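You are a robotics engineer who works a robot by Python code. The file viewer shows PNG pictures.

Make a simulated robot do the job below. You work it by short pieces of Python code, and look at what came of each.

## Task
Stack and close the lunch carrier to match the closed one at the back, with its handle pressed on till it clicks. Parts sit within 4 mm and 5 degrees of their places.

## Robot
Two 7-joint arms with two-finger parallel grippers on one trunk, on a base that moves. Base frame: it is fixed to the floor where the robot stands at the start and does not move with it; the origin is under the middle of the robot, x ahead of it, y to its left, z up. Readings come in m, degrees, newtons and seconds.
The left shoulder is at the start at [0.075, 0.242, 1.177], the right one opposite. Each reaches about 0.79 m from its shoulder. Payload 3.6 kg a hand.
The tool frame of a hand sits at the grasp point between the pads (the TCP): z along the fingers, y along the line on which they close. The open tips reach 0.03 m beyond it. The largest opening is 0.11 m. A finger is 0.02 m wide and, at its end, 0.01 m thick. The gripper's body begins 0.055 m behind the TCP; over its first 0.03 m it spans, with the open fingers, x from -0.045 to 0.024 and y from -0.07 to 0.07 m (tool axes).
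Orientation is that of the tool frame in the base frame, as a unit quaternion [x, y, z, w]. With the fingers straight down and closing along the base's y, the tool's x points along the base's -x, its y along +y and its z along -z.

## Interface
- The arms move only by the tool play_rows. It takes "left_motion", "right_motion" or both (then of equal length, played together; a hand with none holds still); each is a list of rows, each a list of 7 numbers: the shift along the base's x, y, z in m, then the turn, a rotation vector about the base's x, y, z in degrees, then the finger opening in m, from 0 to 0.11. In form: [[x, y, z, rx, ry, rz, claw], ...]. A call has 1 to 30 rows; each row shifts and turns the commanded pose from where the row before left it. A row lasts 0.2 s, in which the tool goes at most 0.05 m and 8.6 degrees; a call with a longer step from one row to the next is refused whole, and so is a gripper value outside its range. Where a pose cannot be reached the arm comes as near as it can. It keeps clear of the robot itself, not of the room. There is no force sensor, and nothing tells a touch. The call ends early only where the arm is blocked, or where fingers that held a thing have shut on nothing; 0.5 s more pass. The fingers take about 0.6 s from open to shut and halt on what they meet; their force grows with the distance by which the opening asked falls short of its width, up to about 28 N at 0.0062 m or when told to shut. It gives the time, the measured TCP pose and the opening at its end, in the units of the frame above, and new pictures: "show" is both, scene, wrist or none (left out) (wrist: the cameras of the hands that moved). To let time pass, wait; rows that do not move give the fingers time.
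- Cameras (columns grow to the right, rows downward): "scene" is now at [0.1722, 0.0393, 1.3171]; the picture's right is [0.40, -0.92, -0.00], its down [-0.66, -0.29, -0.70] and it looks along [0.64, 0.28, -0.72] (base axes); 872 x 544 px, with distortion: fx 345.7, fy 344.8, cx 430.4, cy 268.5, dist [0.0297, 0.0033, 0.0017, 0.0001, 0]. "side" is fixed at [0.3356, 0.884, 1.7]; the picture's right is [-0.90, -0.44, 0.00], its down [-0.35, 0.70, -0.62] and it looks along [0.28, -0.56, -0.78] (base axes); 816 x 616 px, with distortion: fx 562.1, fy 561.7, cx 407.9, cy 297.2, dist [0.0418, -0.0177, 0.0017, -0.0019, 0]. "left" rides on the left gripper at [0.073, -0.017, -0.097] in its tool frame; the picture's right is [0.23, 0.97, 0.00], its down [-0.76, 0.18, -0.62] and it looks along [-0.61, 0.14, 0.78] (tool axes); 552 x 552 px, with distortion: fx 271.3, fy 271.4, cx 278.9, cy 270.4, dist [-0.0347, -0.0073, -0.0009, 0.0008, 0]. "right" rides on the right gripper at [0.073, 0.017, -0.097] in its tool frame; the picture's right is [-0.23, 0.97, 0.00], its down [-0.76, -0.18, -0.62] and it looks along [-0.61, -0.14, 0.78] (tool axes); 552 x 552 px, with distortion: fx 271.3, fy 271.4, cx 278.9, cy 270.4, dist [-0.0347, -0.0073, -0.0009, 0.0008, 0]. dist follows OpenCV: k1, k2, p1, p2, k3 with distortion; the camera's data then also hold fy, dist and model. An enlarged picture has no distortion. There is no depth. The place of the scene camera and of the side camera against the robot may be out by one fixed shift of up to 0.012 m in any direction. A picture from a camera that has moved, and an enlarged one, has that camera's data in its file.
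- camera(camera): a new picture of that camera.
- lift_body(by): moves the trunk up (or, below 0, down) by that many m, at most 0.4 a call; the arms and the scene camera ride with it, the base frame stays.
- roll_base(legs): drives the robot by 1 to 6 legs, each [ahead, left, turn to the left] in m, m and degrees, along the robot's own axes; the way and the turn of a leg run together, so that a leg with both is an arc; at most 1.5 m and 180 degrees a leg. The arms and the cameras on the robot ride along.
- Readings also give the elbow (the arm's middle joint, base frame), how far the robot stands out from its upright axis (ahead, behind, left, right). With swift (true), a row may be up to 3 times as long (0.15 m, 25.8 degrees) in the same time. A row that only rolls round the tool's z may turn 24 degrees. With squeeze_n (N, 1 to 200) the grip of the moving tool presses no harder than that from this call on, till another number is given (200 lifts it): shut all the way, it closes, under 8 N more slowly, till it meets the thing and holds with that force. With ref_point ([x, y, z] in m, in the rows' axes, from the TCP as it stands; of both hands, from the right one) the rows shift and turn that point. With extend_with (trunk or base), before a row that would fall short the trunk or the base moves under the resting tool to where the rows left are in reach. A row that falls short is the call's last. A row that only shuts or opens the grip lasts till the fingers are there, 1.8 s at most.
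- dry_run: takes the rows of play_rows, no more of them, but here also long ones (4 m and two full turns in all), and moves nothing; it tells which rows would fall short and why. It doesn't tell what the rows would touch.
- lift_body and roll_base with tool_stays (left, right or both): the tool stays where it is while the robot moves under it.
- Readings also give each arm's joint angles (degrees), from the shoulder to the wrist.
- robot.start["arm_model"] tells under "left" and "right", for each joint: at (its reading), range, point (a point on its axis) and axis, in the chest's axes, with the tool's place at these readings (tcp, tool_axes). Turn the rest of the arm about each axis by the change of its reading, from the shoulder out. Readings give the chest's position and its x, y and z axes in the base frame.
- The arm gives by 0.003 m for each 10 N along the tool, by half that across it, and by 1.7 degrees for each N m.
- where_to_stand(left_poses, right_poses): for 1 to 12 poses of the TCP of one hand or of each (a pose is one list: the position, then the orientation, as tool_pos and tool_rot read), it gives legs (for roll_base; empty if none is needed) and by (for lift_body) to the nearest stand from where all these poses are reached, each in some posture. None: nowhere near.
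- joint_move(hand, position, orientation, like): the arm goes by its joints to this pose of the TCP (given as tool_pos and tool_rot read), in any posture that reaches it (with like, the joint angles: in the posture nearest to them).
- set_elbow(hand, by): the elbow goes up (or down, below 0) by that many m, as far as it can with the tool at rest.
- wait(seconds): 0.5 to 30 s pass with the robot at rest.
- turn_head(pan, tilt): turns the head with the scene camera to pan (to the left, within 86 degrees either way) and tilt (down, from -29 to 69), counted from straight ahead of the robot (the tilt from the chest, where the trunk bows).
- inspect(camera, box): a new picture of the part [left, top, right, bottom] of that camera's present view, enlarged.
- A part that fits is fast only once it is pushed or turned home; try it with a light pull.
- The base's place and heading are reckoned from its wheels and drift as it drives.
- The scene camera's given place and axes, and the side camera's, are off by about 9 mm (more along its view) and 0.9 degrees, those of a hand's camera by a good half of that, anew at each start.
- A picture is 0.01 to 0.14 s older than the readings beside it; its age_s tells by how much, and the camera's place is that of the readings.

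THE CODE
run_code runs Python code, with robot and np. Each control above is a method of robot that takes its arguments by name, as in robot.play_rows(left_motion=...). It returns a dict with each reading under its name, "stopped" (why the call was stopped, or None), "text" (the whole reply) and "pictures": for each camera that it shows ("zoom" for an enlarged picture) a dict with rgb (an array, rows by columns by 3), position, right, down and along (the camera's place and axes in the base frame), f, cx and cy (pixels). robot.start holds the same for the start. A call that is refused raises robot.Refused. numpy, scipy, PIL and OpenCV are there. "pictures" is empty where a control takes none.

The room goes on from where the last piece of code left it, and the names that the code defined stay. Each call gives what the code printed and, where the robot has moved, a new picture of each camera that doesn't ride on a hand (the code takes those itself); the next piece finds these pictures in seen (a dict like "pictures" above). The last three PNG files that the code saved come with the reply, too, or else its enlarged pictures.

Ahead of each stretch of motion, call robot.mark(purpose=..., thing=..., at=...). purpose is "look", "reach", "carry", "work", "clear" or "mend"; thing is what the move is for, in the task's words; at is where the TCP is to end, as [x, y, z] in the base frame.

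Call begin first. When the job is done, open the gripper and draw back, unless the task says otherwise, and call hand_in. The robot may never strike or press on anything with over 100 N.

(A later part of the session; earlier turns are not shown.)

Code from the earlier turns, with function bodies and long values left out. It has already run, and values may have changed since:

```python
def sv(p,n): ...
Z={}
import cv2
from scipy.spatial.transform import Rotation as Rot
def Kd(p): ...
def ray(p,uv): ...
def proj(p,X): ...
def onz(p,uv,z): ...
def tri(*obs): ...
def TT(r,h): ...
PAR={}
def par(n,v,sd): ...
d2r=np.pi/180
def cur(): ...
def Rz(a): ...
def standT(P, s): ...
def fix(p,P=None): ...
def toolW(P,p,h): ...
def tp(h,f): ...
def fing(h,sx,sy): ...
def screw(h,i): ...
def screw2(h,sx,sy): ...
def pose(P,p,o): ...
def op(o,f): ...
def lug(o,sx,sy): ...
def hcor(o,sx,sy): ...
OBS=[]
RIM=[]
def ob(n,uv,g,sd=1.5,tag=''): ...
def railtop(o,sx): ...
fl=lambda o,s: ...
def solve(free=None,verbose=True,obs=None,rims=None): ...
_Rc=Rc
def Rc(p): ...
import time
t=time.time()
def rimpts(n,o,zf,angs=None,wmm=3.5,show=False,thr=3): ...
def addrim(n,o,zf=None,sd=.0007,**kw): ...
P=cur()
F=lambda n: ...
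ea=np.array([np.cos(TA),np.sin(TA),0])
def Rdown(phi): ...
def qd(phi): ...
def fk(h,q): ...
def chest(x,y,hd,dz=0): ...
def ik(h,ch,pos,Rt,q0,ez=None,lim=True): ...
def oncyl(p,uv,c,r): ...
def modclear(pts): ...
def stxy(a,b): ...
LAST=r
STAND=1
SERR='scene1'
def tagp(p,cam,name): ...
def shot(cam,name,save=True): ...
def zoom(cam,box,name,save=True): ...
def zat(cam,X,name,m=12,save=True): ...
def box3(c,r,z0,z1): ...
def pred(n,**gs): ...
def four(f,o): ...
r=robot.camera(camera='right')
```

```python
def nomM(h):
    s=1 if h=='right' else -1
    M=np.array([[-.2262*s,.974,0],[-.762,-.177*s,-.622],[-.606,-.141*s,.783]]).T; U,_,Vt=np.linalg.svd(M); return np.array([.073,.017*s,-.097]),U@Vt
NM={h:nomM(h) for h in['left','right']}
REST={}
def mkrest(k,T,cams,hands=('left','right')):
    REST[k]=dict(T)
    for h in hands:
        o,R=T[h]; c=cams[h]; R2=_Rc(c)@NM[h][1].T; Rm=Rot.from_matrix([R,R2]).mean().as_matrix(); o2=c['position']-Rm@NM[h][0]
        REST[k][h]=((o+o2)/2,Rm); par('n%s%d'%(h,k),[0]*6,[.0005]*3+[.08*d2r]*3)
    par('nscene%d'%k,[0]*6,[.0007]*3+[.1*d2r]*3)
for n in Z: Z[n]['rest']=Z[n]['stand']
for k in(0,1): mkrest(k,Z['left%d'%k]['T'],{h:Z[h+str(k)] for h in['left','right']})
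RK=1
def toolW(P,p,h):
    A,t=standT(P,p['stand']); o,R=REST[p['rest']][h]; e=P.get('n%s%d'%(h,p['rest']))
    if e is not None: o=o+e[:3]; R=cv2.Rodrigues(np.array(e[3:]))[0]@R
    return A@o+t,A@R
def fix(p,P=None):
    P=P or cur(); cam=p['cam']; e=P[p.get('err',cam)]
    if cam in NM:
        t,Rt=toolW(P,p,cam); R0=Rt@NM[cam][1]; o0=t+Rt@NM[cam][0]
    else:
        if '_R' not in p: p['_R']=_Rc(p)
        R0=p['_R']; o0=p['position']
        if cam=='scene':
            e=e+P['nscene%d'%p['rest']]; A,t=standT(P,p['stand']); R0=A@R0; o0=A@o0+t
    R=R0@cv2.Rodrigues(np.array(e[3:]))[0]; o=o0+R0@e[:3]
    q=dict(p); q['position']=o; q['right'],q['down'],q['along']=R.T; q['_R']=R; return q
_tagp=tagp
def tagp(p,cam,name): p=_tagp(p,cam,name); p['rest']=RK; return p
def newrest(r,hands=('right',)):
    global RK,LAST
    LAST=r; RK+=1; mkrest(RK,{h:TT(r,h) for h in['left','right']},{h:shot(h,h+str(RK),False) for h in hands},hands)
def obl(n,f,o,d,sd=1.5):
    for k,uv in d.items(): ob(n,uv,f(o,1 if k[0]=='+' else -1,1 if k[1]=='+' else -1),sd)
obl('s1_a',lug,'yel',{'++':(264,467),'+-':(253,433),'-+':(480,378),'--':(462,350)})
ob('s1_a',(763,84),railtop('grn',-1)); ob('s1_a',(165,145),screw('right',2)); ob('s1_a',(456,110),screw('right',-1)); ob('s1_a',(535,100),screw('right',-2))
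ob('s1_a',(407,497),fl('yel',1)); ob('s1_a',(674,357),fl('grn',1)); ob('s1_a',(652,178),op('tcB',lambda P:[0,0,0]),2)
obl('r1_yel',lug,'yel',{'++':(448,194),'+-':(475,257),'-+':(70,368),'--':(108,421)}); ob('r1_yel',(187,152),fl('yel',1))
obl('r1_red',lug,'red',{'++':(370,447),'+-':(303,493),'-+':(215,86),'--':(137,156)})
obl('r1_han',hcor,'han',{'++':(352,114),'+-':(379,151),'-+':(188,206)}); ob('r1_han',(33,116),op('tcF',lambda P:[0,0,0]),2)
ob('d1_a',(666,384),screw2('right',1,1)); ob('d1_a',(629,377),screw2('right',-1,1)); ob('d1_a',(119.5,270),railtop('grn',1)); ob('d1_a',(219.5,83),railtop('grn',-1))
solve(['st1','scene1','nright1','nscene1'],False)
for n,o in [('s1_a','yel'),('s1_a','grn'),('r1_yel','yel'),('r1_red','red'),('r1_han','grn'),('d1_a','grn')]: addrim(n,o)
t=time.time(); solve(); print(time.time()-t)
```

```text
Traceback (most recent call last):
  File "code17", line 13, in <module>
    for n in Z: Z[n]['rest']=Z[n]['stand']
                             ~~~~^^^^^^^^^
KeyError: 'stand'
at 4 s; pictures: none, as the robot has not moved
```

```python
Z.pop('d_rob')
for n in Z: Z[n]['rest']=Z[n]['stand']
for k in(0,1): mkrest(k,Z['left%d'%k]['T'],{h:Z[h+str(k)] for h in['left','right']})
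RK=1
def toolW(P,p,h):
    A,t=standT(P,p['stand']); o,R=REST[p['rest']][h]; e=P.get('n%s%d'%(h,p['rest']))
    if e is not None: o=o+e[:3]; R=cv2.Rodrigues(np.array(e[3:]))[0]@R
    return A@o+t,A@R
def fix(p,P=None):
    P=P or cur(); cam=p['cam']; e=P[p.get('err',cam)]
    if cam in NM:
        t,Rt=toolW(P,p,cam); R0=Rt@NM[cam][1]; o0=t+Rt@NM[cam][0]
    else:
        if '_R' not in p: p['_R']=_Rc(p)
        R0=p['_R']; o0=p['position']
        if cam=='scene':
            e=e+P['nscene%d'%p['rest']]; A,t=standT(P,p['stand']); R0=A@R0; o0=A@o0+t
    R=R0@cv2.Rodrigues(np.array(e[3:]))[0]; o=o0+R0@e[:3]
    q=dict(p); q['position']=o; q['right'],q['down'],q['along']=R.T; q['_R']=R; return q
_tagp=tagp
def tagp(p,cam,name): p=_tagp(p,cam,name); p['rest']=RK; return p
def newrest(r,hands=('right',)):
    global RK,LAST
    LAST=r; RK+=1; mkrest(RK,{h:TT(r,h) for h in['left','right']},{h:shot(h,h+str(RK),False) for h in hands},hands)
def obl(n,f,o,d,sd=1.5):
    for k,uv in d.items(): ob(n,uv,f(o,1 if k[0]=='+' else -1,1 if k[1]=='+' else -1),sd)
obl('s1_a',lug,'yel',{'++':(264,467),'+-':(253,433),'-+':(480,378),'--':(462,350)})
ob('s1_a',(763,84),railtop('grn',-1)); ob('s1_a',(165,145),screw('right',2)); ob('s1_a',(456,110),screw('right',-1)); ob('s1_a',(535,100),screw('right',-2))
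ob('s1_a',(407,497),fl('yel',1)); ob('s1_a',(674,357),fl('grn',1)); ob('s1_a',(652,178),op('tcB',lambda P:[0,0,0]),2)
obl('r1_yel',lug,'yel',{'++':(448,194),'+-':(475,257),'-+':(70,368),'--':(108,421)}); ob('r1_yel',(187,152),fl('yel',1))
obl('r1_red',lug,'red',{'++':(370,447),'+-':(303,493),'-+':(215,86),'--':(137,156)})
obl('r1_han',hcor,'han',{'++':(352,114),'+-':(379,151),'-+':(188,206)}); ob('r1_han',(33,116),op('tcF',lambda P:[0,0,0]),2)
ob('d1_a',(666,384),screw2('right',1,1)); ob('d1_a',(629,377),screw2('right',-1,1)); ob('d1_a',(119.5,270),railtop('grn',1)); ob('d1_a',(219.5,83),railtop('grn',-1))
solve(['st1','scene1','nright1','nscene1'],False)
for n,o in [('s1_a','yel'),('s1_a','grn'),('r1_yel','yel'),('r1_red','red'),('r1_han','grn'),('d1_a','grn')]: addrim(n,o)
t=time.time(); solve(); print(time.time()-t)
```

```text
cost 255.28104830435132 701
  out s_rg [525. 445.] [ 0.0008 -3.904 ]
  out l_model [120. 433.] [-7.7956  6.345 ]
  out l_model [ 81. 500.] [-7.2132  6.3122]
  out left0 [171.5 200. ] [0.7755 4.0878]
  out left0 [171.5 232. ] [1.1844 5.9392]
  out s_lg [149. 104.] [5.8119 0.3672]
  out s_lg [203. 113.] [ 5.8161 -0.6411]
  out s_lg [344. 133.] [6.116  0.2689]
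  out s_lg [407. 143.] [ 5.4282 -0.5099]
  out right0 [ 88. 370.] [-0.4715  2.6801]
  out left0 [ 63. 367.] [4.1927 3.2378]
  out right0 [160. 360.] [-0.3684  3.2721]
  out left0 [181. 383.] [-0.5164  3.0086]
  out right0 [375. 328.] [0.8625 3.7958]
  out left0 [426. 410.] [-8.0945  1.9426]
  out right0 [477. 312.] [1.2031 3.3412]
  out left0 [503. 416.] [-8.3563  1.944 ]
  out d_lg [347. 364.] [-3.8753 -0.554 ]
  out d_lg [389. 379.] [-4.3076 -0.856 ]
  out s_lg [571. 206.] [3.9805 0.3833]
  out s_lg [602. 194.] [ 4.0987 -0.2808]
  out l_red [107.  90.] [-0.5173  5.4693]
  out l_red [194.  51.] [-0.8359  4.7546]
  out l_red [329. 511.] [-1.3364  3.3867]
  out l_red [402. 485.] [-0.6465  3.0495]
  out l_model [503. 248.] [-4.0386  3.6674]
  out l_model [ 95. 298.] [-2.15    3.6007]
  out l_model [ 89. 362.] [-2.4947  3.1518]
scene [-0.0047  0.0059  0.0253  0.0048  0.0005  0.0035] +- [0.001  0.0009 0.0009 0.002  0.0021 0.002 ]
side [-0.0013 -0.0006 -0.0064  0.004   0.0012  0.0024] +- [0.0012 0.0011 0.002  0.0008 0.0013 0.0014]
left [-0.0012 -0.0051  0.0066 -0.0036 -0.0018 -0.0012] +- [0.0002 0.0003 0.0003 0.0017 0.0017 0.0016]
right [-0.0011  0.0027 -0.0014 -0.008   0.0001  0.0053] +- [0.0002 0.0003 0.0003 0.0014 0.0014 0.0014]
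zt [0.7989] +- [0.0018]
H [0.0608] +- [0.0014]
R [0.0585] +- [0.0001]
Lo [0.0726] +- [0.0002]
Lw [0.0137] +- [0.0001]
Lz [0.0499] +- [0.0014]
red [0.5088 0.3416 0.6118] +- [0.0007 0.0006 0.0022]
yel [0.6812 0.1909 1.9716] +- [0.001  0.0006 0.0025]
grn [ 0.778  -0.0115  1.7211] +- [0.0013 0.0008 0.005 ]
han [ 0.5995 -0.0735  1.9227] +- [0.0011 0.0008 0.0028]
mod [0.4016 0.5448 1.9307] +- [0.0006 0.0009 0.0033]
lid [0.5702 0.6696] +- [0.001  0.0014]
Hl [0.0728] +- [0.0002]
Hw [0.0136] +- [0.0001]
Ht [0.0083] +- [0.0015]
Mz [0.2017] +- [0.0016]
Kz [0.0276] +- [0.0018]
Dz [0.0068] +- [0.002]
Rr [0.0672] +- [0.0005]
Rz [0.2117] +- [0.0016]
Fz [0.0316] +- [0.0015]
fw [0.0096] +- [0.0002]
scr [ 0.0232  0.0251  0.0456 -0.0634] +- [0.0003 0.0001 0.0002 0.0003]
scr2 [ 0.0054  0.0161 -0.0479] +- [0.0002 0.0005 0.0004]
tcB [ 0.9598 -0.0668] +- [0.0024 0.0015]
tcF [ 0.5458 -0.2214] +- [0.0015 0.0018]
MLz [0.1725] +- [0.0015]
RL [0.0599] +- [0.0002]
st1 [0.0012 0.0016 0.0025] +- [0.0009 0.0008 0.0021]
scene1 [-0.0063  0.0091  0.0221  0.0057  0.0001  0.004 ] +- [0.001  0.0009 0.0011 0.0019 0.0024 0.0021]
nleft0 [-0.0002 -0.0005 -0.0002 -0.0007  0.0001  0.0001] +- [0.0005 0.0006 0.0004 0.0012 0.0013 0.0013]
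nright0 [ 0.0002  0.0004  0.0005  0.0002  0.0001 -0.0006] +- [0.0005 0.0005 0.0004 0.001  0.0011 0.0013]
nscene0 [-0.      0.      0.0001  0.0001  0.      0.0001] +- [0.0007 0.0007 0.0007 0.0017 0.0017 0.0017]
nleft1 [ 0.  0. -0.  0. -0.  0.] +- [0.0005 0.0005 0.0005 0.0014 0.0014 0.0014]
nright1 [ 0.     -0.     -0.0002 -0.0014 -0.0006  0.0001] +- [0.0005 0.0005 0.0004 0.0011 0.0011 0.0014]
nscene1 [-0.      0.     -0.     -0.      0.0001 -0.0001] +- [0.0007 0.0007 0.0007 0.0017 0.0017 0.0017]
cost 72.49682357953903 939
  out s_base [317.  63.] [1.3041 3.6516]
  rim s_red red 48 mean 0.10 rms 0.19 mm
  rim d_red red 48 mean 0.08 rms 0.10 mm
  rim l_red red 48 mean 0.05 rms 0.12 mm
  rim r_red red 23 mean 0.06 rms 0.20 mm
  rim s_yel yel 48 mean -0.00 rms 0.17 mm
  rim d_yel yel 48 mean 0.00 rms 0.15 mm
  rim s_base grn 35 mean -0.10 rms 0.20 mm
  rim d_base grn 41 mean -0.09 rms 0.25 mm
  rim r_han grn 15 mean -0.02 rms 0.13 mm
  rim d_lid lid 48 mean 0.00 rms 0.03 mm
  rim s_model mod 21 mean 0.09 rms 0.59 mm
  rim d_model mod 19 mean -0.06 rms 0.13 mm
  rim l_model mod 23 mean -0.03 rms 0.15 mm
  rim s1_a yel 48 mean -0.09 rms 0.22 mm
  rim s1_a grn 28 mean -0.03 rms 0.25 mm
  rim r1_yel yel 48 mean 0.02 rms 0.14 mm
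  rim r1_red red 48 mean 0.07 rms 0.12 mm
  rim r1_han grn 24 mean -0.17 rms 0.25 mm
  rim d1_a grn 42 mean -0.03 rms 0.19 mm
12.688440084457397
at 4 s; pictures: none, as the robot has not moved
```

```python
from scipy.interpolate import PchipInterpolator
P=cur()
CMD={h:[REST[1][h][0].copy(),REST[1][h][1].copy(),.11] for h in['left','right']}
def w2r(pos,R):
    A,t=standT(cur(),STAND); return A.T@(np.array(pos,float)-t),A.T@R
def mkrows(h,wps,v=.035,w=7.,n=None,world=True,ease=.25):
    p0,R0,g0=CMD[h]; Q=[np.r_[p0,0,0,0,g0]]
    for pos,R,g in wps:
        if world: pos,R=w2r(pos,R)
        Q.append(np.r_[pos,Rot.from_matrix(R@R0.T).as_rotvec()/d2r,g])
    Q=np.array(Q); d=np.diff(Q,axis=0); L=np.maximum(np.maximum(np.linalg.norm(d[:,:3],axis=1)/v,np.linalg.norm(d[:,3:6],axis=1)/w),1e-3)
    f=PchipInterpolator(np.r_[0,np.cumsum(L)],Q); D=f(np.linspace(0,L.sum(),600)); d=np.diff(D,axis=0)
    s=np.r_[0,np.cumsum(np.maximum(np.linalg.norm(d[:,:3],axis=1)/v,np.linalg.norm(d[:,3:6],axis=1)/w)+1e-9)]
    n=n or max(2,int(np.ceil(s[-1]+2))); k=np.arange(n)+.5; sp=np.minimum(1,np.minimum(k,n-k)/2.); u=np.r_[0,np.cumsum(sp)]/sp.sum()*s[-1]
    X=np.stack([np.interp(u,s,D[:,j]) for j in range(7)],1); rows=[]
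    for a,b in zip(X[:-1],X[1:]):
        rv=(Rot.from_rotvec(b[3:6]*d2r)*Rot.from_rotvec(a[3:6]*d2r).inv()).as_rotvec()/d2r
        rows.append([float(x) for x in np.r_[b[:3]-a[:3],rv,np.clip(b[6],0,.11)]])
    return rows
def yawof(R): return np.degrees(np.arctan2(R[1,1],R[0,1]))
def play(rest=True,**kw):
    hs=[h for h in['left','right'] if h in kw]; rows={h:kw.pop(h) for h in hs}
    r=robot.play_rows(**{h+'_motion':rows[h] for h in hs},**kw)
    for h in hs:
        for x in rows[h]: CMD[h]=[CMD[h][0]+x[:3],Rot.from_rotvec(np.array(x[3:6])*d2r).as_matrix()@CMD[h][1],x[6]]
    if rest: newrest(r,hs)
    print('t',r['time_s'],'stopped',r['stopped'],'rest',RK,'chest',r['chest position'])
    for h in hs:
        o,R=REST[RK][h] if rest else TT(r,h)
        print(h,'pos',o,'yaw %.2f'%yawof(R),'z',R[:,2],'w',r[h+'_width'],'| err mm',((o-CMD[h][0])*1e3).round(1),'deg',(Rot.from_matrix(R@CMD[h][1].T).as_rotvec()/d2r).round(2),'q',r[h+'_joint angles'],'elb',r[h+'_elbow'])
    if r['stopped']: print(r['text'])
    return r
def rimgrasp(o,side):
    P=cur(); q=P[o]; a=q[2]+side*np.pi/2; return q[:2]+.0584*np.array([np.cos(a),np.sin(a)])
gy=rimgrasp('yel',1); phy=P['yel'][2]/d2r-90; print(gy,phy)
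rows=mkrows('right',[([*(gy-.008*ea[:2]),.97],Rdown(phy+5),.04),([*gy,.915],Rdown(phy),.024)])
d=robot.dry_run(right_motion=rows); print(len(rows),d['text'])
```

```text
[0.6274 0.1681] 22.963665736874447
14 every row is in reach
at 4 s; pictures: scene, side
```

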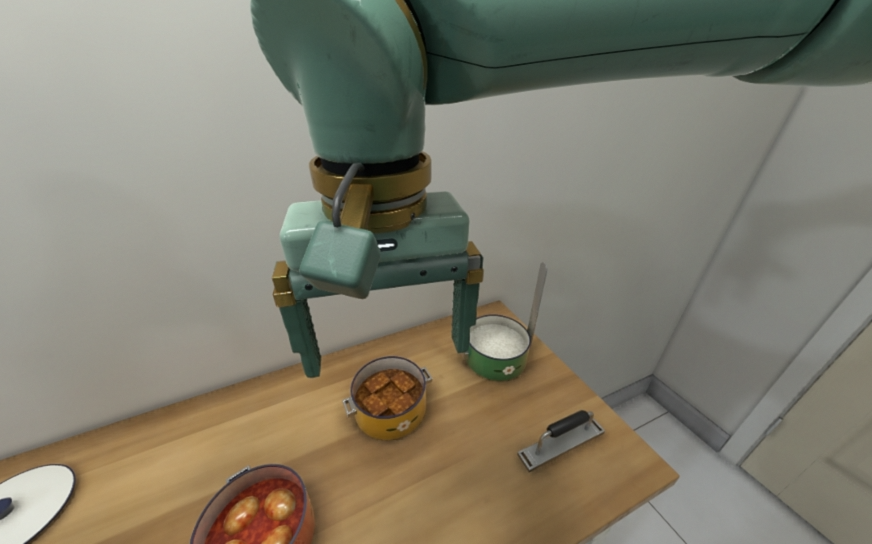

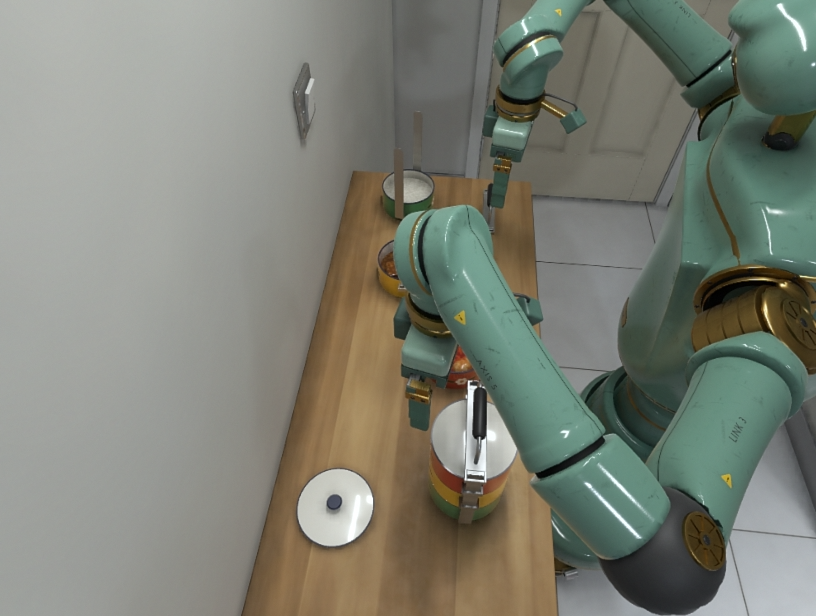

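```python
robot.mark(purpose='reach',thing='yellow tier',at=[*map(float,gy),0.872])
r=play(right=rows)
sv(Z['right2'],'right2.png'); pred('right2',**four(lug,'yel'),rl=railtop('grn',1),rr=railtop('grn',-1))
zat('scene',np.r_[box3(P['yel'],.075,.8,.86),[[*gy,.99]]],'s2_yel',4); pred('s2_yel',**four(lug,'yel'),a=screw2('right',1,-1),b=screw2('right',-1,-1))
zat('scene',box3(P['grn'],.07,.8,1.012),'s2_grn',2); pred('s2_grn',rl=railtop('grn',1),rr=railtop('grn',-1))
```

```text
t 7.3 stopped None rest 2 chest [0.1569, 0.149, 1.1802]
right pos [0.6282 0.1662 0.9145] yaw 22.71 z [-0.0035 -0.0024 -1.    ] w 0.023 | err mm [ 1.6 -0.5 -0.5] deg [-0.14  0.2  -0.11] q [103.8, 12.5, -111.0, 80.2, -105.9, 84.8, -64.3] elb [0.5201, -0.0866, 1.1919]
right2 {'yel+1+1': (334.7, 35.6), 'yel+1-1': (393.5, 20.3), 'yel-1+1': (355.2, 269.6), 'yel-1-1': (390.9, 263.2), 'rl': (493.9, 556.6), 'rr': (412.5, 570.2)}
s2_yel {'yel+1+1': (231.3, 341.9), 'yel+1-1': (206.9, 272.5), 'yel-1+1': (658.7, 163.0), 'yel-1-1': (622.0, 106.0), 'a': (516.6, 176.1), 'b': (555.9, 160.1)}
s2_grn {'rl': (296.4, 107.4), 'rr': (584.1, 69.5)}
at 7 s; pictures: scene, side, right2.png, s2_yel.png, s2_grn.png
```

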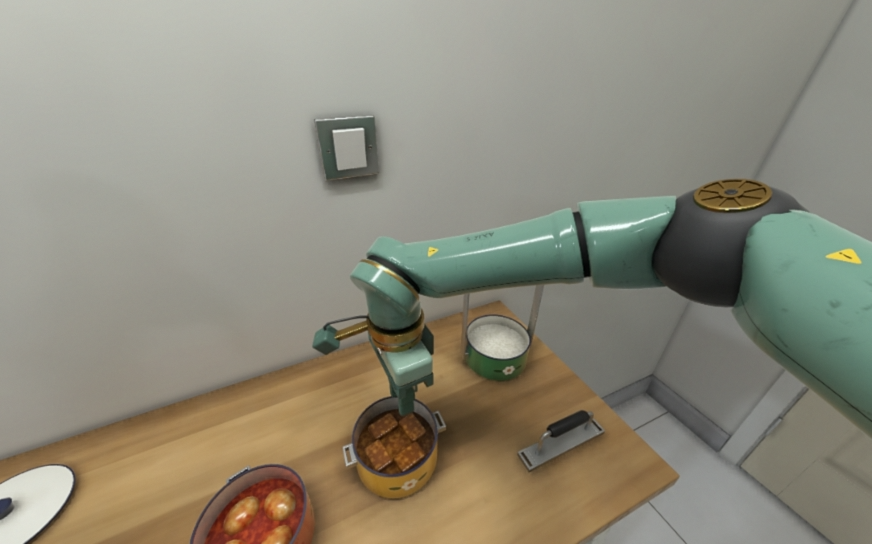

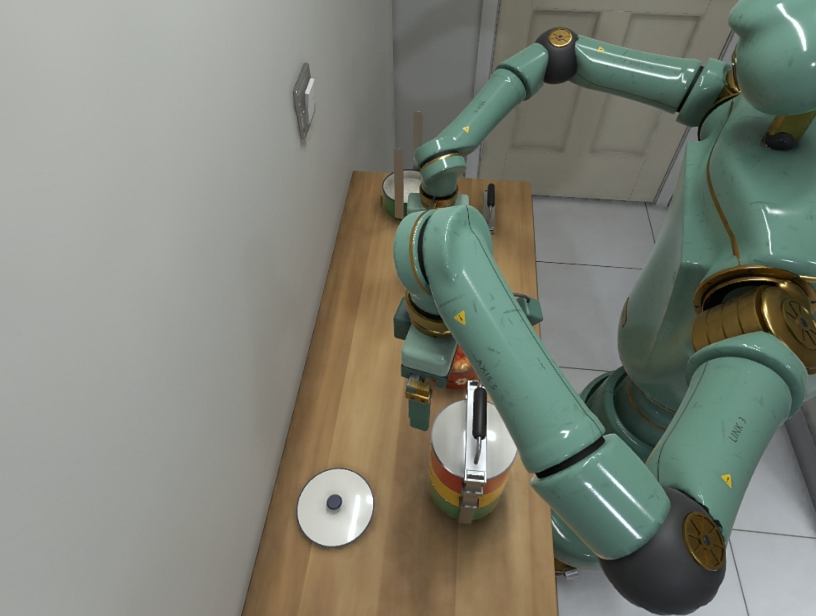

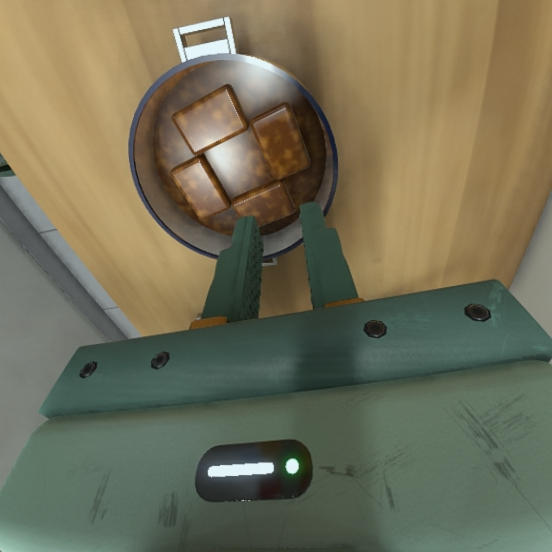

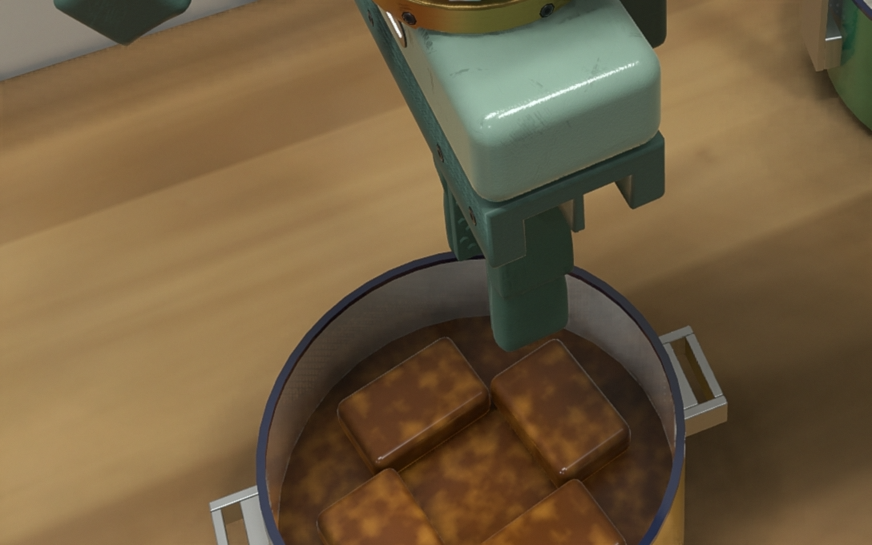

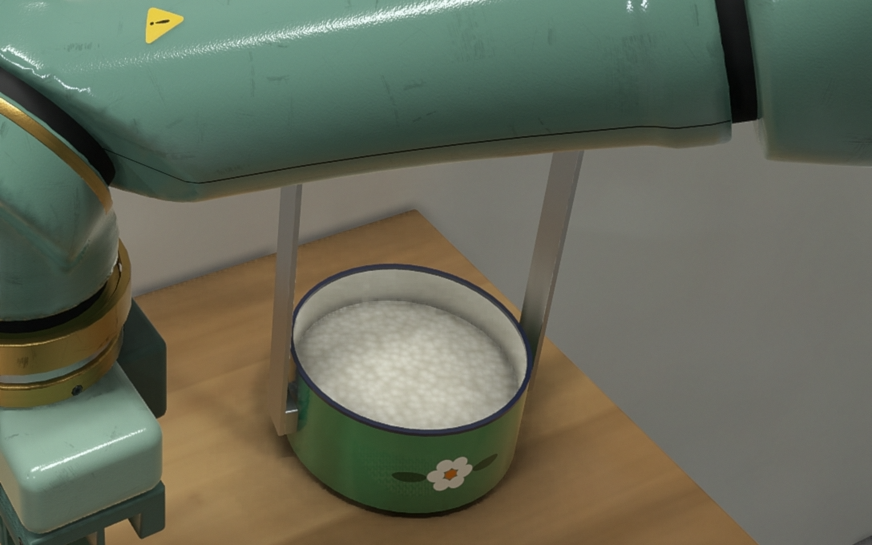

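```python
par('yel2',[.58,.15,1.97],[.1,.1,1])
obl('right2',lug,'yel2',{'++':(173,30),'+-':(229,17),'--':(277,263)},1)
obl('s2_yel',lug,'yel2',{'+-':(209,502),'-+':(727,403),'--':(690,326)})
solve(['yel2'])
P=cur()
zat('right',box3(P['yel2'],.075,.83,.86),'r2_yel',5); zat('scene',box3(P['yel2'],.075,.8,.86),'s2_yel2',4)
zat('scene',box3(P['red'],.075,.83,.86),'s2_red',4,False); zat('scene',box3(P['han'],.075,.8,.86),'s2_han',2)
for n,o in [('r2_yel','yel2'),('s2_yel2','yel2'),('s2_grn','grn'),('s2_red','red')]: addrim(n,o)
solve(['yel2','nscene2','nright2'],obs=OBS[-6:],rims=RIM[-4:])
pred('r2_yel',**four(lug,'yel2'),**four(fing,'right')); pred('s2_yel2',**four(lug,'yel2')); pred('s2_han',**four(hcor,'han'))
```

```text
yel2 [0.5999 0.1785 1.8842] +- [0.0002 0.0002 0.0031]
cost 66.52864890107611 951
  out s_base [317.  63.] [1.3041 3.6516]
  out right2 [173.  30.] [-1.07   -2.2845]
  out right2 [229.  17.] [-0.2484 -1.9612]
  rim s_red red 48 mean 0.10 rms 0.19 mm
  rim d_red red 48 mean 0.08 rms 0.10 mm
  rim l_red red 48 mean 0.05 rms 0.12 mm
  rim r_red red 23 mean 0.06 rms 0.20 mm
  rim s_yel yel 48 mean -0.00 rms 0.17 mm
  rim d_yel yel 48 mean 0.00 rms 0.15 mm
  rim s_base grn 35 mean -0.10 rms 0.20 mm
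  rim d_base grn 41 mean -0.09 rms 0.25 mm
  rim r_han grn 15 mean -0.02 rms 0.13 mm
  rim d_lid lid 48 mean 0.00 rms 0.03 mm
  rim s_model mod 21 mean 0.09 rms 0.59 mm
  rim d_model mod 19 mean -0.06 rms 0.13 mm
  rim l_model mod 23 mean -0.03 rms 0.15 mm
  rim s1_a yel 48 mean -0.09 rms 0.22 mm
  rim s1_a grn 28 mean -0.03 rms 0.25 mm
  rim r1_yel yel 48 mean 0.02 rms 0.14 mm
  rim r1_red red 48 mean 0.07 rms 0.12 mm
  rim r1_han grn 24 mean -0.17 rms 0.25 mm
  rim d1_a grn 42 mean -0.03 rms 0.19 mm
nright2 [-0.0005  0.0007  0.0009  0.0002  0.0003 -0.0002] +- [0.0002 0.0003 0.0003 0.0014 0.0014 0.0014]
nscene2 [ 0.0001  0.0001 -0.0001  0.     -0.0004 -0.0007] +- [0.0005 0.0005 0.0003 0.0009 0.0008 0.0007]
yel2 [0.5995 0.1789 1.8847] +- [0.0002 0.0002 0.0029]
cost 7.550673083163841 169
  rim r2_yel yel2 37 mean -0.02 rms 0.17 mm
  rim s2_yel2 yel2 43 mean -0.02 rms 0.11 mm
  rim s2_grn grn 46 mean -0.03 rms 0.16 mm
  rim s2_red red 31 mean 0.05 rms 0.07 mm
r2_yel {'yel2+1+1': (166.2, 62.0), 'yel2+1-1': (275.4, 39.0), 'yel2-1+1': (304.2, 523.6), 'yel2-1-1': (368.1, 516.1), 'right+1+1': (407.5, 407.4), 'right+1-1': (328.2, 424.8), 'right-1+1': (419.4, 465.0), 'right-1-1': (345.9, 479.9)}
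s2_yel2 {'yel2+1+1': (236.8, 337.1), 'yel2+1-1': (221.3, 260.7), 'yel2-1+1': (648.3, 179.0), 'yel2-1-1': (617.6, 115.5)}
s2_han {'han+1+1': (254.3, 413.0), 'han+1-1': (203.5, 337.8), 'han-1+1': (586.7, 239.6), 'han-1-1': (528.3, 177.3)}
at 7 s; pictures: r2_yel.png, s2_yel2.png, s2_han.png
```

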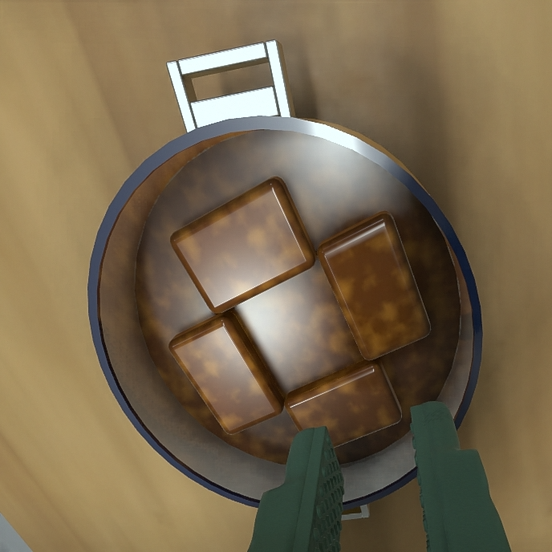

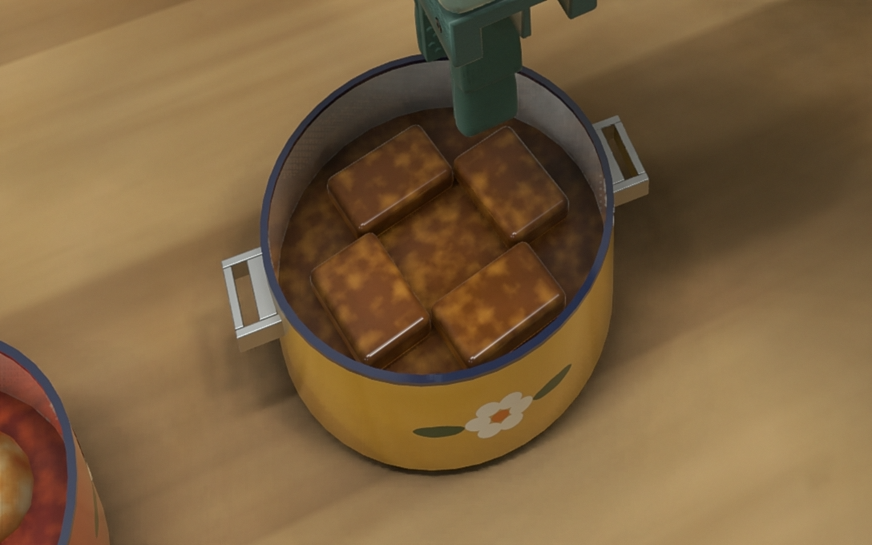

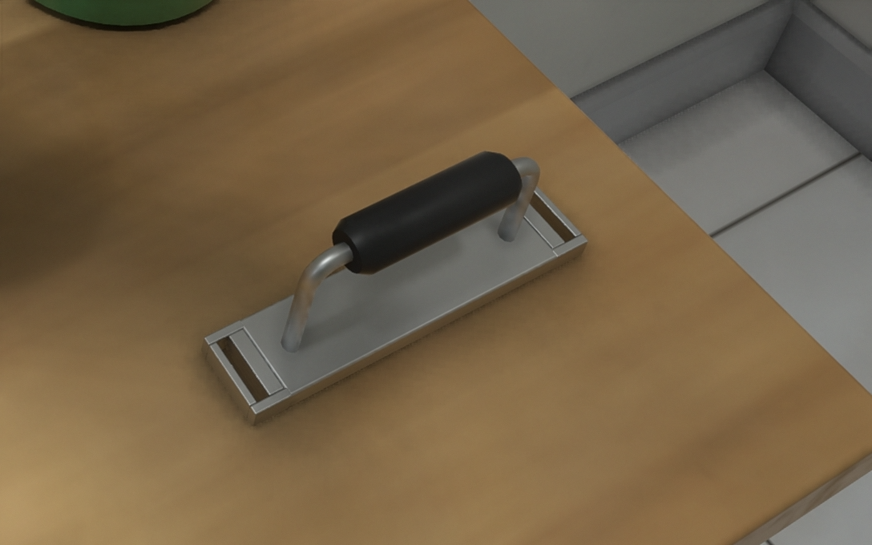

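```python
del OBS[-6:-3]
obl('r2_yel',lug,'yel2',{'++':(166,62),'+-':(276,39),'--':(369,517)},1); obl('s2_yel2',lug,'yel2',{'++':(237,338),'+-':(221,261),'-+':(649,179),'--':(618,116)},1)
obl('s2_han',hcor,'han',{'++':(255,414),'+-':(204,338),'-+':(588,241)},1); ob('s2_grn',(450,474),fl('grn',1)); ob('s2_yel2',(499,415),fl('yel2',1))
ob('s2_yel',(473,216),screw('right',-2),2); ob('s2_yel',(441,152),screw('right',1),50)
OBS.pop()
solve(verbose=False); P=cur()
for k in['zt','H','Lz','Rz','Rr','yel2','grn','red','han','right','st1','nright2']: print(k,P[k])
t,R=pose(P,Z['r2_yel'],'yel2'); print('slot',(onz(F('r2_yel'),[(182,74),(268,56),(274,86),(191,102)],P['zt']+P['Lz'])-t)@R)
t,R=pose(P,Z['r2_yel'],'han'); print('hslot',(onz(F('s2_han'),[(215,342),(228,336),(269,396),(257,402)],P['zt']+P['Ht'])-t)@R)
gy=rimgrasp('yel2',1); phy=P['yel2'][2]/d2r-90; print(gy,phy)
robot.mark(purpose='reach',thing='yellow tier',at=[*map(float,gy),0.872])
r=play(right=mkrows('right',[([*gy,.902],Rdown(phy),.02)],v=.03))
zat('right',box3(P['yel2'],.075,.83,.86),'r3_yel',5); pred('r3_yel',**four(lug,'yel2'))
```

```text
cost 79.18374735230175 1128
  out s_base [317.  63.] [1.3367 3.7231]
zt 0.7983053103740633
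H 0.06084281746343392
Lz 0.049897718576192664
Rz 0.21193939579017956
Rr 0.0673163957685991
yel2 [0.5997 0.1789 1.8851]
grn [ 0.7785 -0.0119  1.7213]
red [0.509  0.3417 0.6116]
han [ 0.5996 -0.0738  1.922 ]
right [-0.001   0.0027 -0.0015 -0.0079 -0.0006  0.0055]
st1 [0.0012 0.002  0.0029]
nright2 [-0.0002  0.0002  0.0003  0.0004 -0.     -0.    ]
slot [[ 0.07    0.0108  0.0499]
 [ 0.07   -0.0111  0.0499]
 [ 0.0645 -0.0111  0.0499]
 [ 0.0647  0.0105  0.0499]]
hslot [[ 0.0703 -0.011   0.0085]
 [ 0.065  -0.0109  0.0085]
 [ 0.0651  0.011   0.0085]
 [ 0.0699  0.0109  0.0085]]
[0.5442 0.1608] 18.00836156788033
t 8.6 stopped None rest 3 chest [0.157, 0.149, 1.1802]
right pos [0.5435 0.1581 0.901 ] yaw 17.88 z [-0.0035 -0.0018 -1.    ] w 0.0202 | err mm [ 0.2 -1.2 -1. ] deg [-0.11  0.2   0.04] q [103.5, 17.0, -111.2, 101.5, -113.0, 82.5, -40.4] elb [0.5205, -0.113, 1.1908]
r3_yel {'yel2+1+1': (173.4, 93.1), 'yel2+1-1': (287.1, 58.1), 'yel2-1+1': (199.4, 515.2), 'yel2-1-1': (262.5, 504.4)}
at 9 s; pictures: scene, side, r3_yel.png
```

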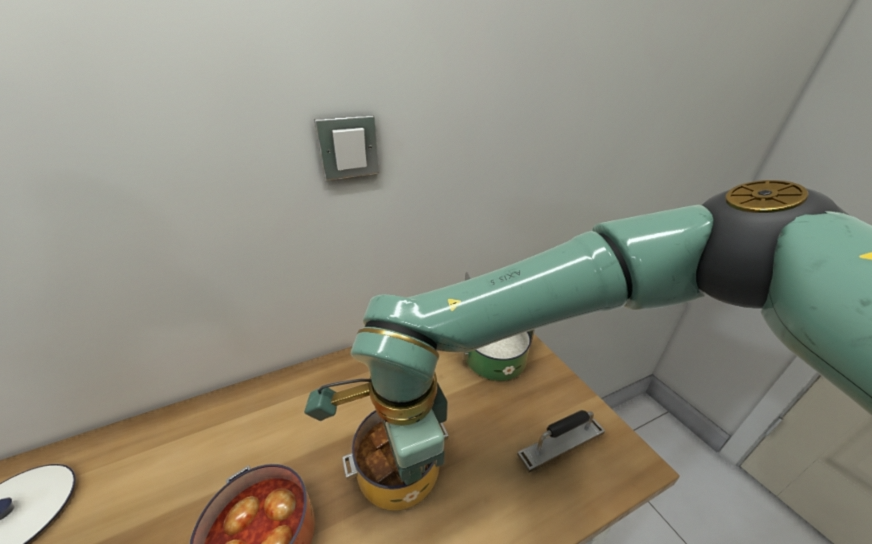

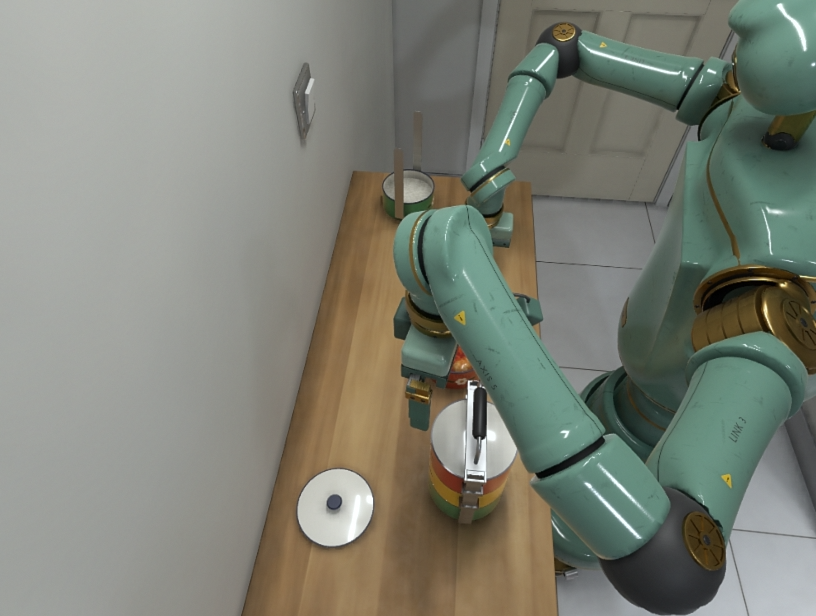

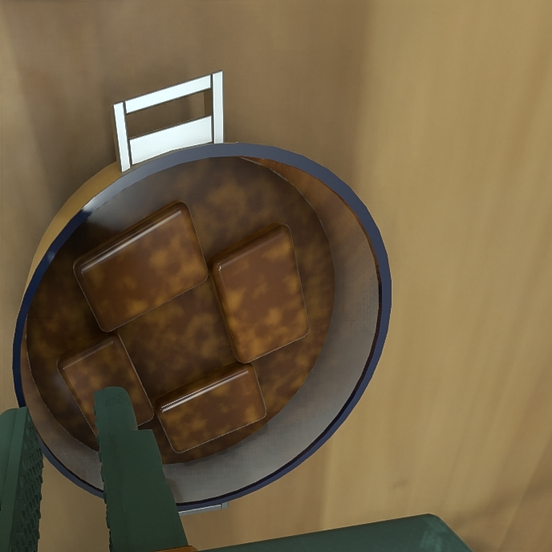

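```python
def sub(*names): return dict(obs=[o for o in OBS if o[0] in names],rims=[o for o in RIM if o[0] in names])
par('yel3',P['yel2'],[.1,.1,1])
obl('r3_yel',lug,'yel3',{'++':(113,104),'+-':(224,70),'--':(228,508)},1)
solve(['yel3'],**sub('r3_yel')); addrim('r3_yel','yel3'); solve(['yel3'],**sub('r3_yel'))
a=Z['right3']['rgb'].astype(float)
r=robot.wait(seconds=1.5); newrest(r); print(r['time_s'],r['right_tool_pos'])
b=Z['right4']['rgb'].astype(float)
sv({'rgb':np.hstack([a,b,np.clip(np.abs(a-b)*3,0,255)])},'cmp.png')
```

```text
yel3 [0.585  0.1756 1.8863] +- [0.0002 0.0001 0.003 ]
cost 0.2289552629460827 6
yel3 [0.5848 0.1757 1.8846] +- [0.0001 0.0001 0.0027]
cost 6.429972920421196 46
  rim r3_yel yel3 40 mean -0.25 rms 0.36 mm
10.1 [0.5443, 0.1576, 0.9011]
at 10 s; pictures: scene, side, cmp.png
```

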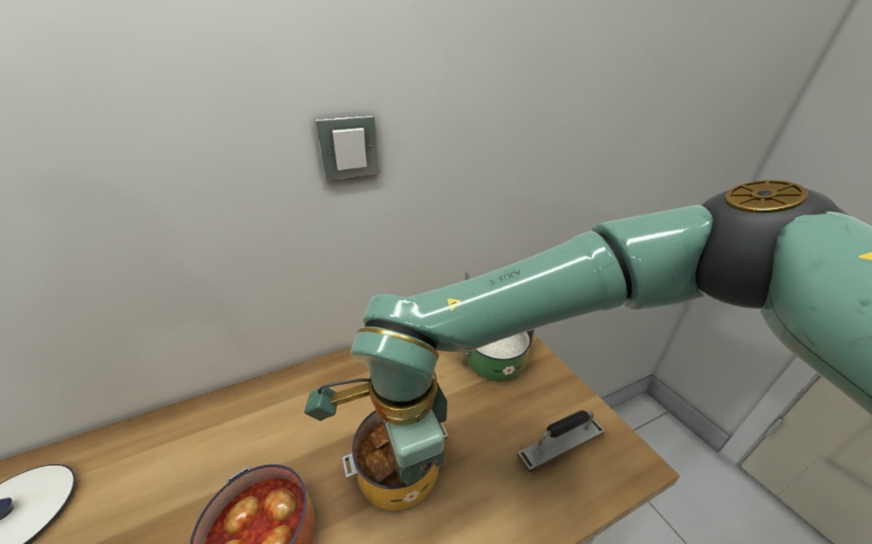

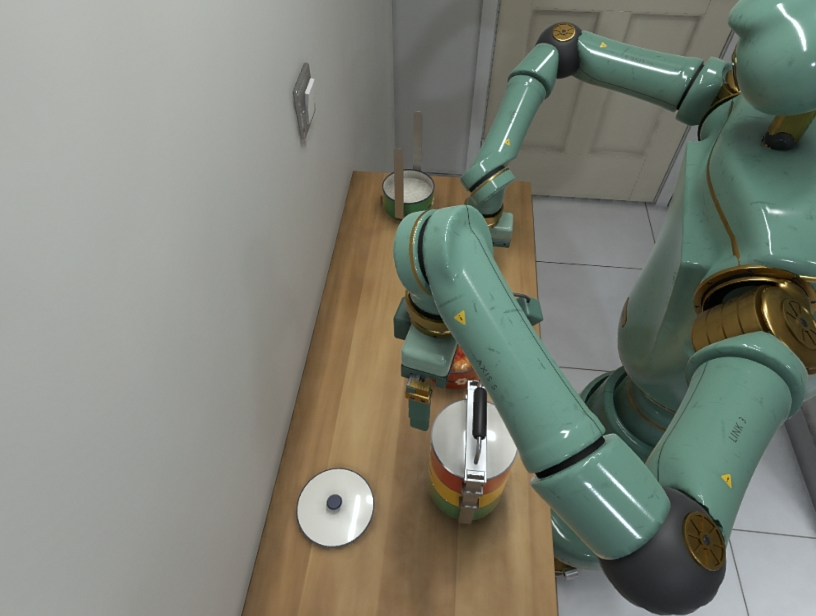

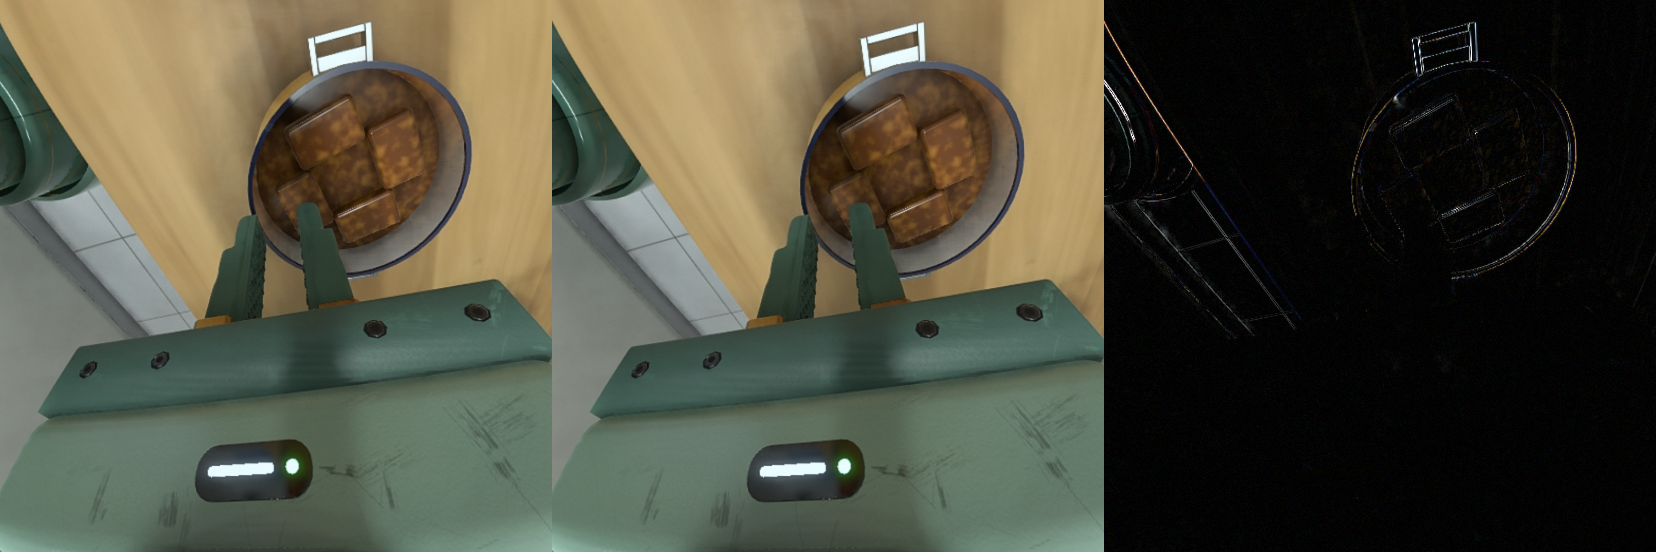

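```python
solve(['yel3','nright3'],**sub('r3_yel')); P=cur()
gy=rimgrasp('yel3',1); phy=P['yel3'][2]/d2r-90; print(gy,phy)
off=np.array([-.0003,.001])
robot.mark(purpose='reach',thing='yellow tier',at=[*map(float,gy),0.872])
r=play(right=mkrows('right',[([*(gy+off),.895],Rdown(phy),.02),([*(gy+off),.872],Rdown(phy),.02)],v=.012))
zat('right',box3(P['yel3'],.075,.83,.86),'r5_yel',5); pred('r5_yel',**four(lug,'yel3'))
```

```text
nright3 [ 0.      0.      0.0005  0.     -0.0004 -0.    ] +- [0.0005 0.0005 0.0002 0.0014 0.0014 0.0014]
yel3 [0.585  0.1756 1.8847] +- [0.0005 0.0005 0.003 ]
cost 3.390797707422017 46
  rim r3_yel yel3 40 mean -0.05 rms 0.20 mm
[0.5294 0.1576] 17.98799859341011
t 11.8 stopped None rest 5 chest [0.1569, 0.149, 1.1802]
right pos [0.5291 0.157  0.8716] yaw 17.93 z [-0.0053 -0.0018 -1.    ] w 0.0202 | err mm [ 0.8 -0.2 -0.4] deg [-0.1   0.3   0.11] q [100.3, 16.7, -113.0, 102.8, -116.3, 80.0, -36.5] elb [0.5218, -0.1105, 1.1711]
r5_yel {'yel3+1+1': (195.0, 90.4), 'yel3+1-1': (324.5, 51.2), 'yel3-1+1': (210.2, 518.1), 'yel3-1-1': (274.9, 508.4)}
at 12 s; pictures: scene, side, r5_yel.png
```

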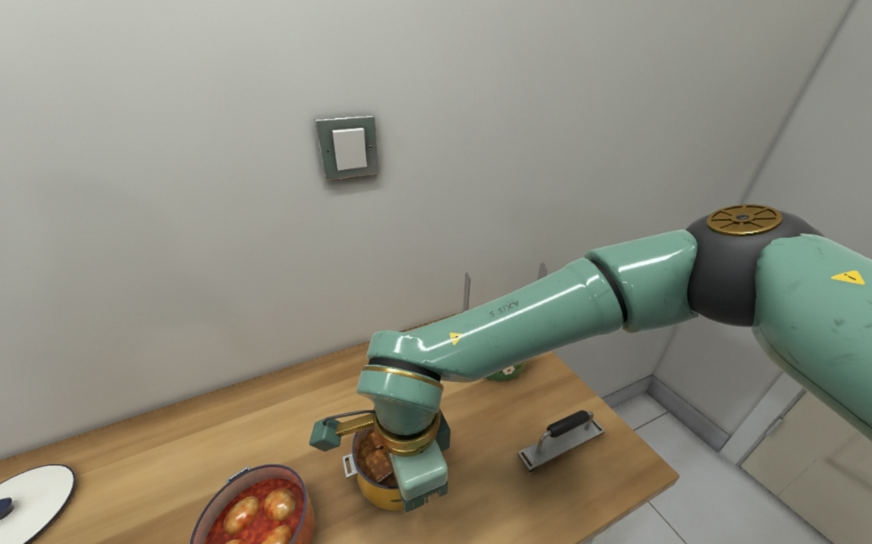

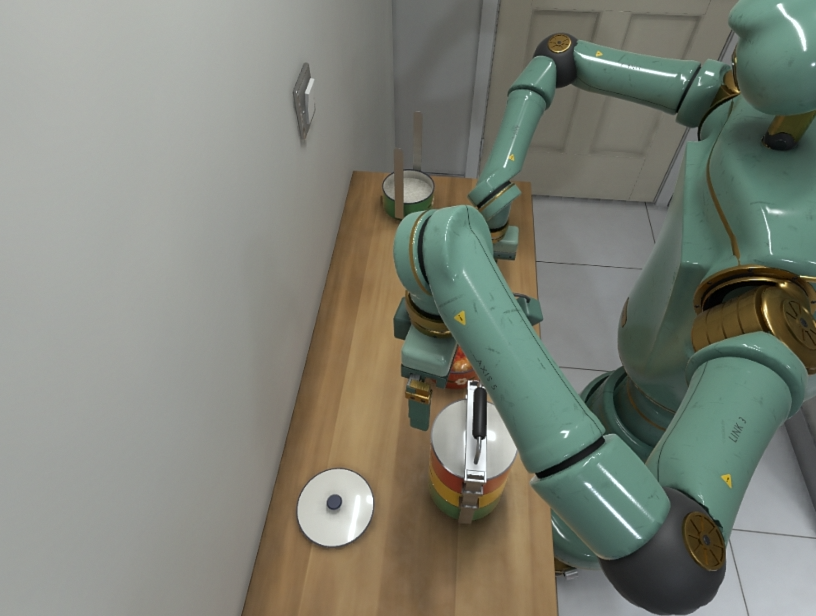

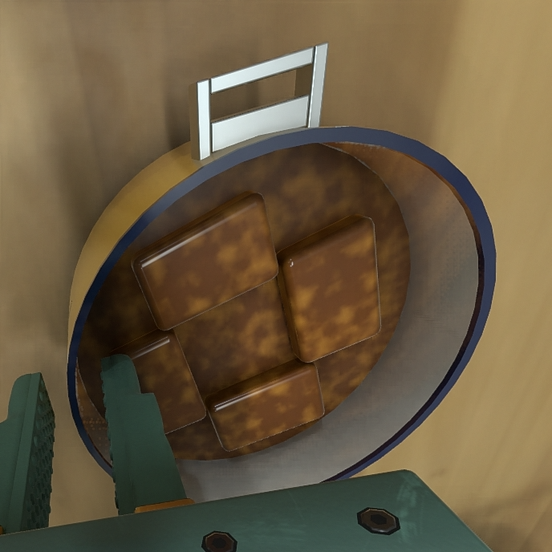

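```python
obl('r5_yel',lug,'yel3',{'++':(197,82),'+-':(329,42)},1); solve(['nright5'],False,**sub('r5_yel')); addrim('r5_yel','yel3'); solve(['nright5'],**sub('r5_yel'))
r=play(right=[[0,0,0,0,0,0,0.0]])
BOX=[255,5,552,315]
zoom('right',BOX,'r6_yel')
robot.mark(purpose='carry',thing='yellow tier',at=[0.7207,-0.0206,0.927])
r=play(right=[[0,0,.004,0,0,0,0],[0,0,.01,0,0,0,0],[.001,-.001,.012,0,0,0,0]])
zoom('right',BOX,'r7_yel');
```

```text
cost 3.0588938932888388 4
nright5 [-0.0002 -0.0014  0.0001 -0.0003 -0.0002 -0.0002] +- [0.0002 0.0001 0.0002 0.0014 0.0013 0.0013]
cost 4.275434312894217 39
  rim r5_yel yel3 35 mean 0.01 rms 0.16 mm
t 12.3 stopped None rest 6 chest [0.1569, 0.149, 1.1802]
right pos [0.5291 0.157  0.8712] yaw 18.09 z [-0.0031  0.0001 -1.    ] w 0.004 | err mm [ 0.9 -0.1 -0.8] deg [0.01 0.18 0.27] q [100.2, 16.7, -113.0, 102.8, -116.4, 79.9, -36.6] elb [0.5218, -0.1105, 1.1711]
t 13.4 stopped None rest 7 chest [0.1572, 0.1489, 1.1802]
right pos [0.5301 0.1548 0.8989] yaw 17.98 z [-0.0118 -0.0033 -0.9999] w 0.004 | err mm [ 0.8 -1.3  0.9] deg [-0.19  0.67  0.16] q [103.4, 17.6, -111.4, 104.4, -113.7, 82.4, -38.1] elb [0.5209, -0.1157, 1.192]
at 13 s; pictures: scene, side, r6_yel.png, r7_yel.png
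```

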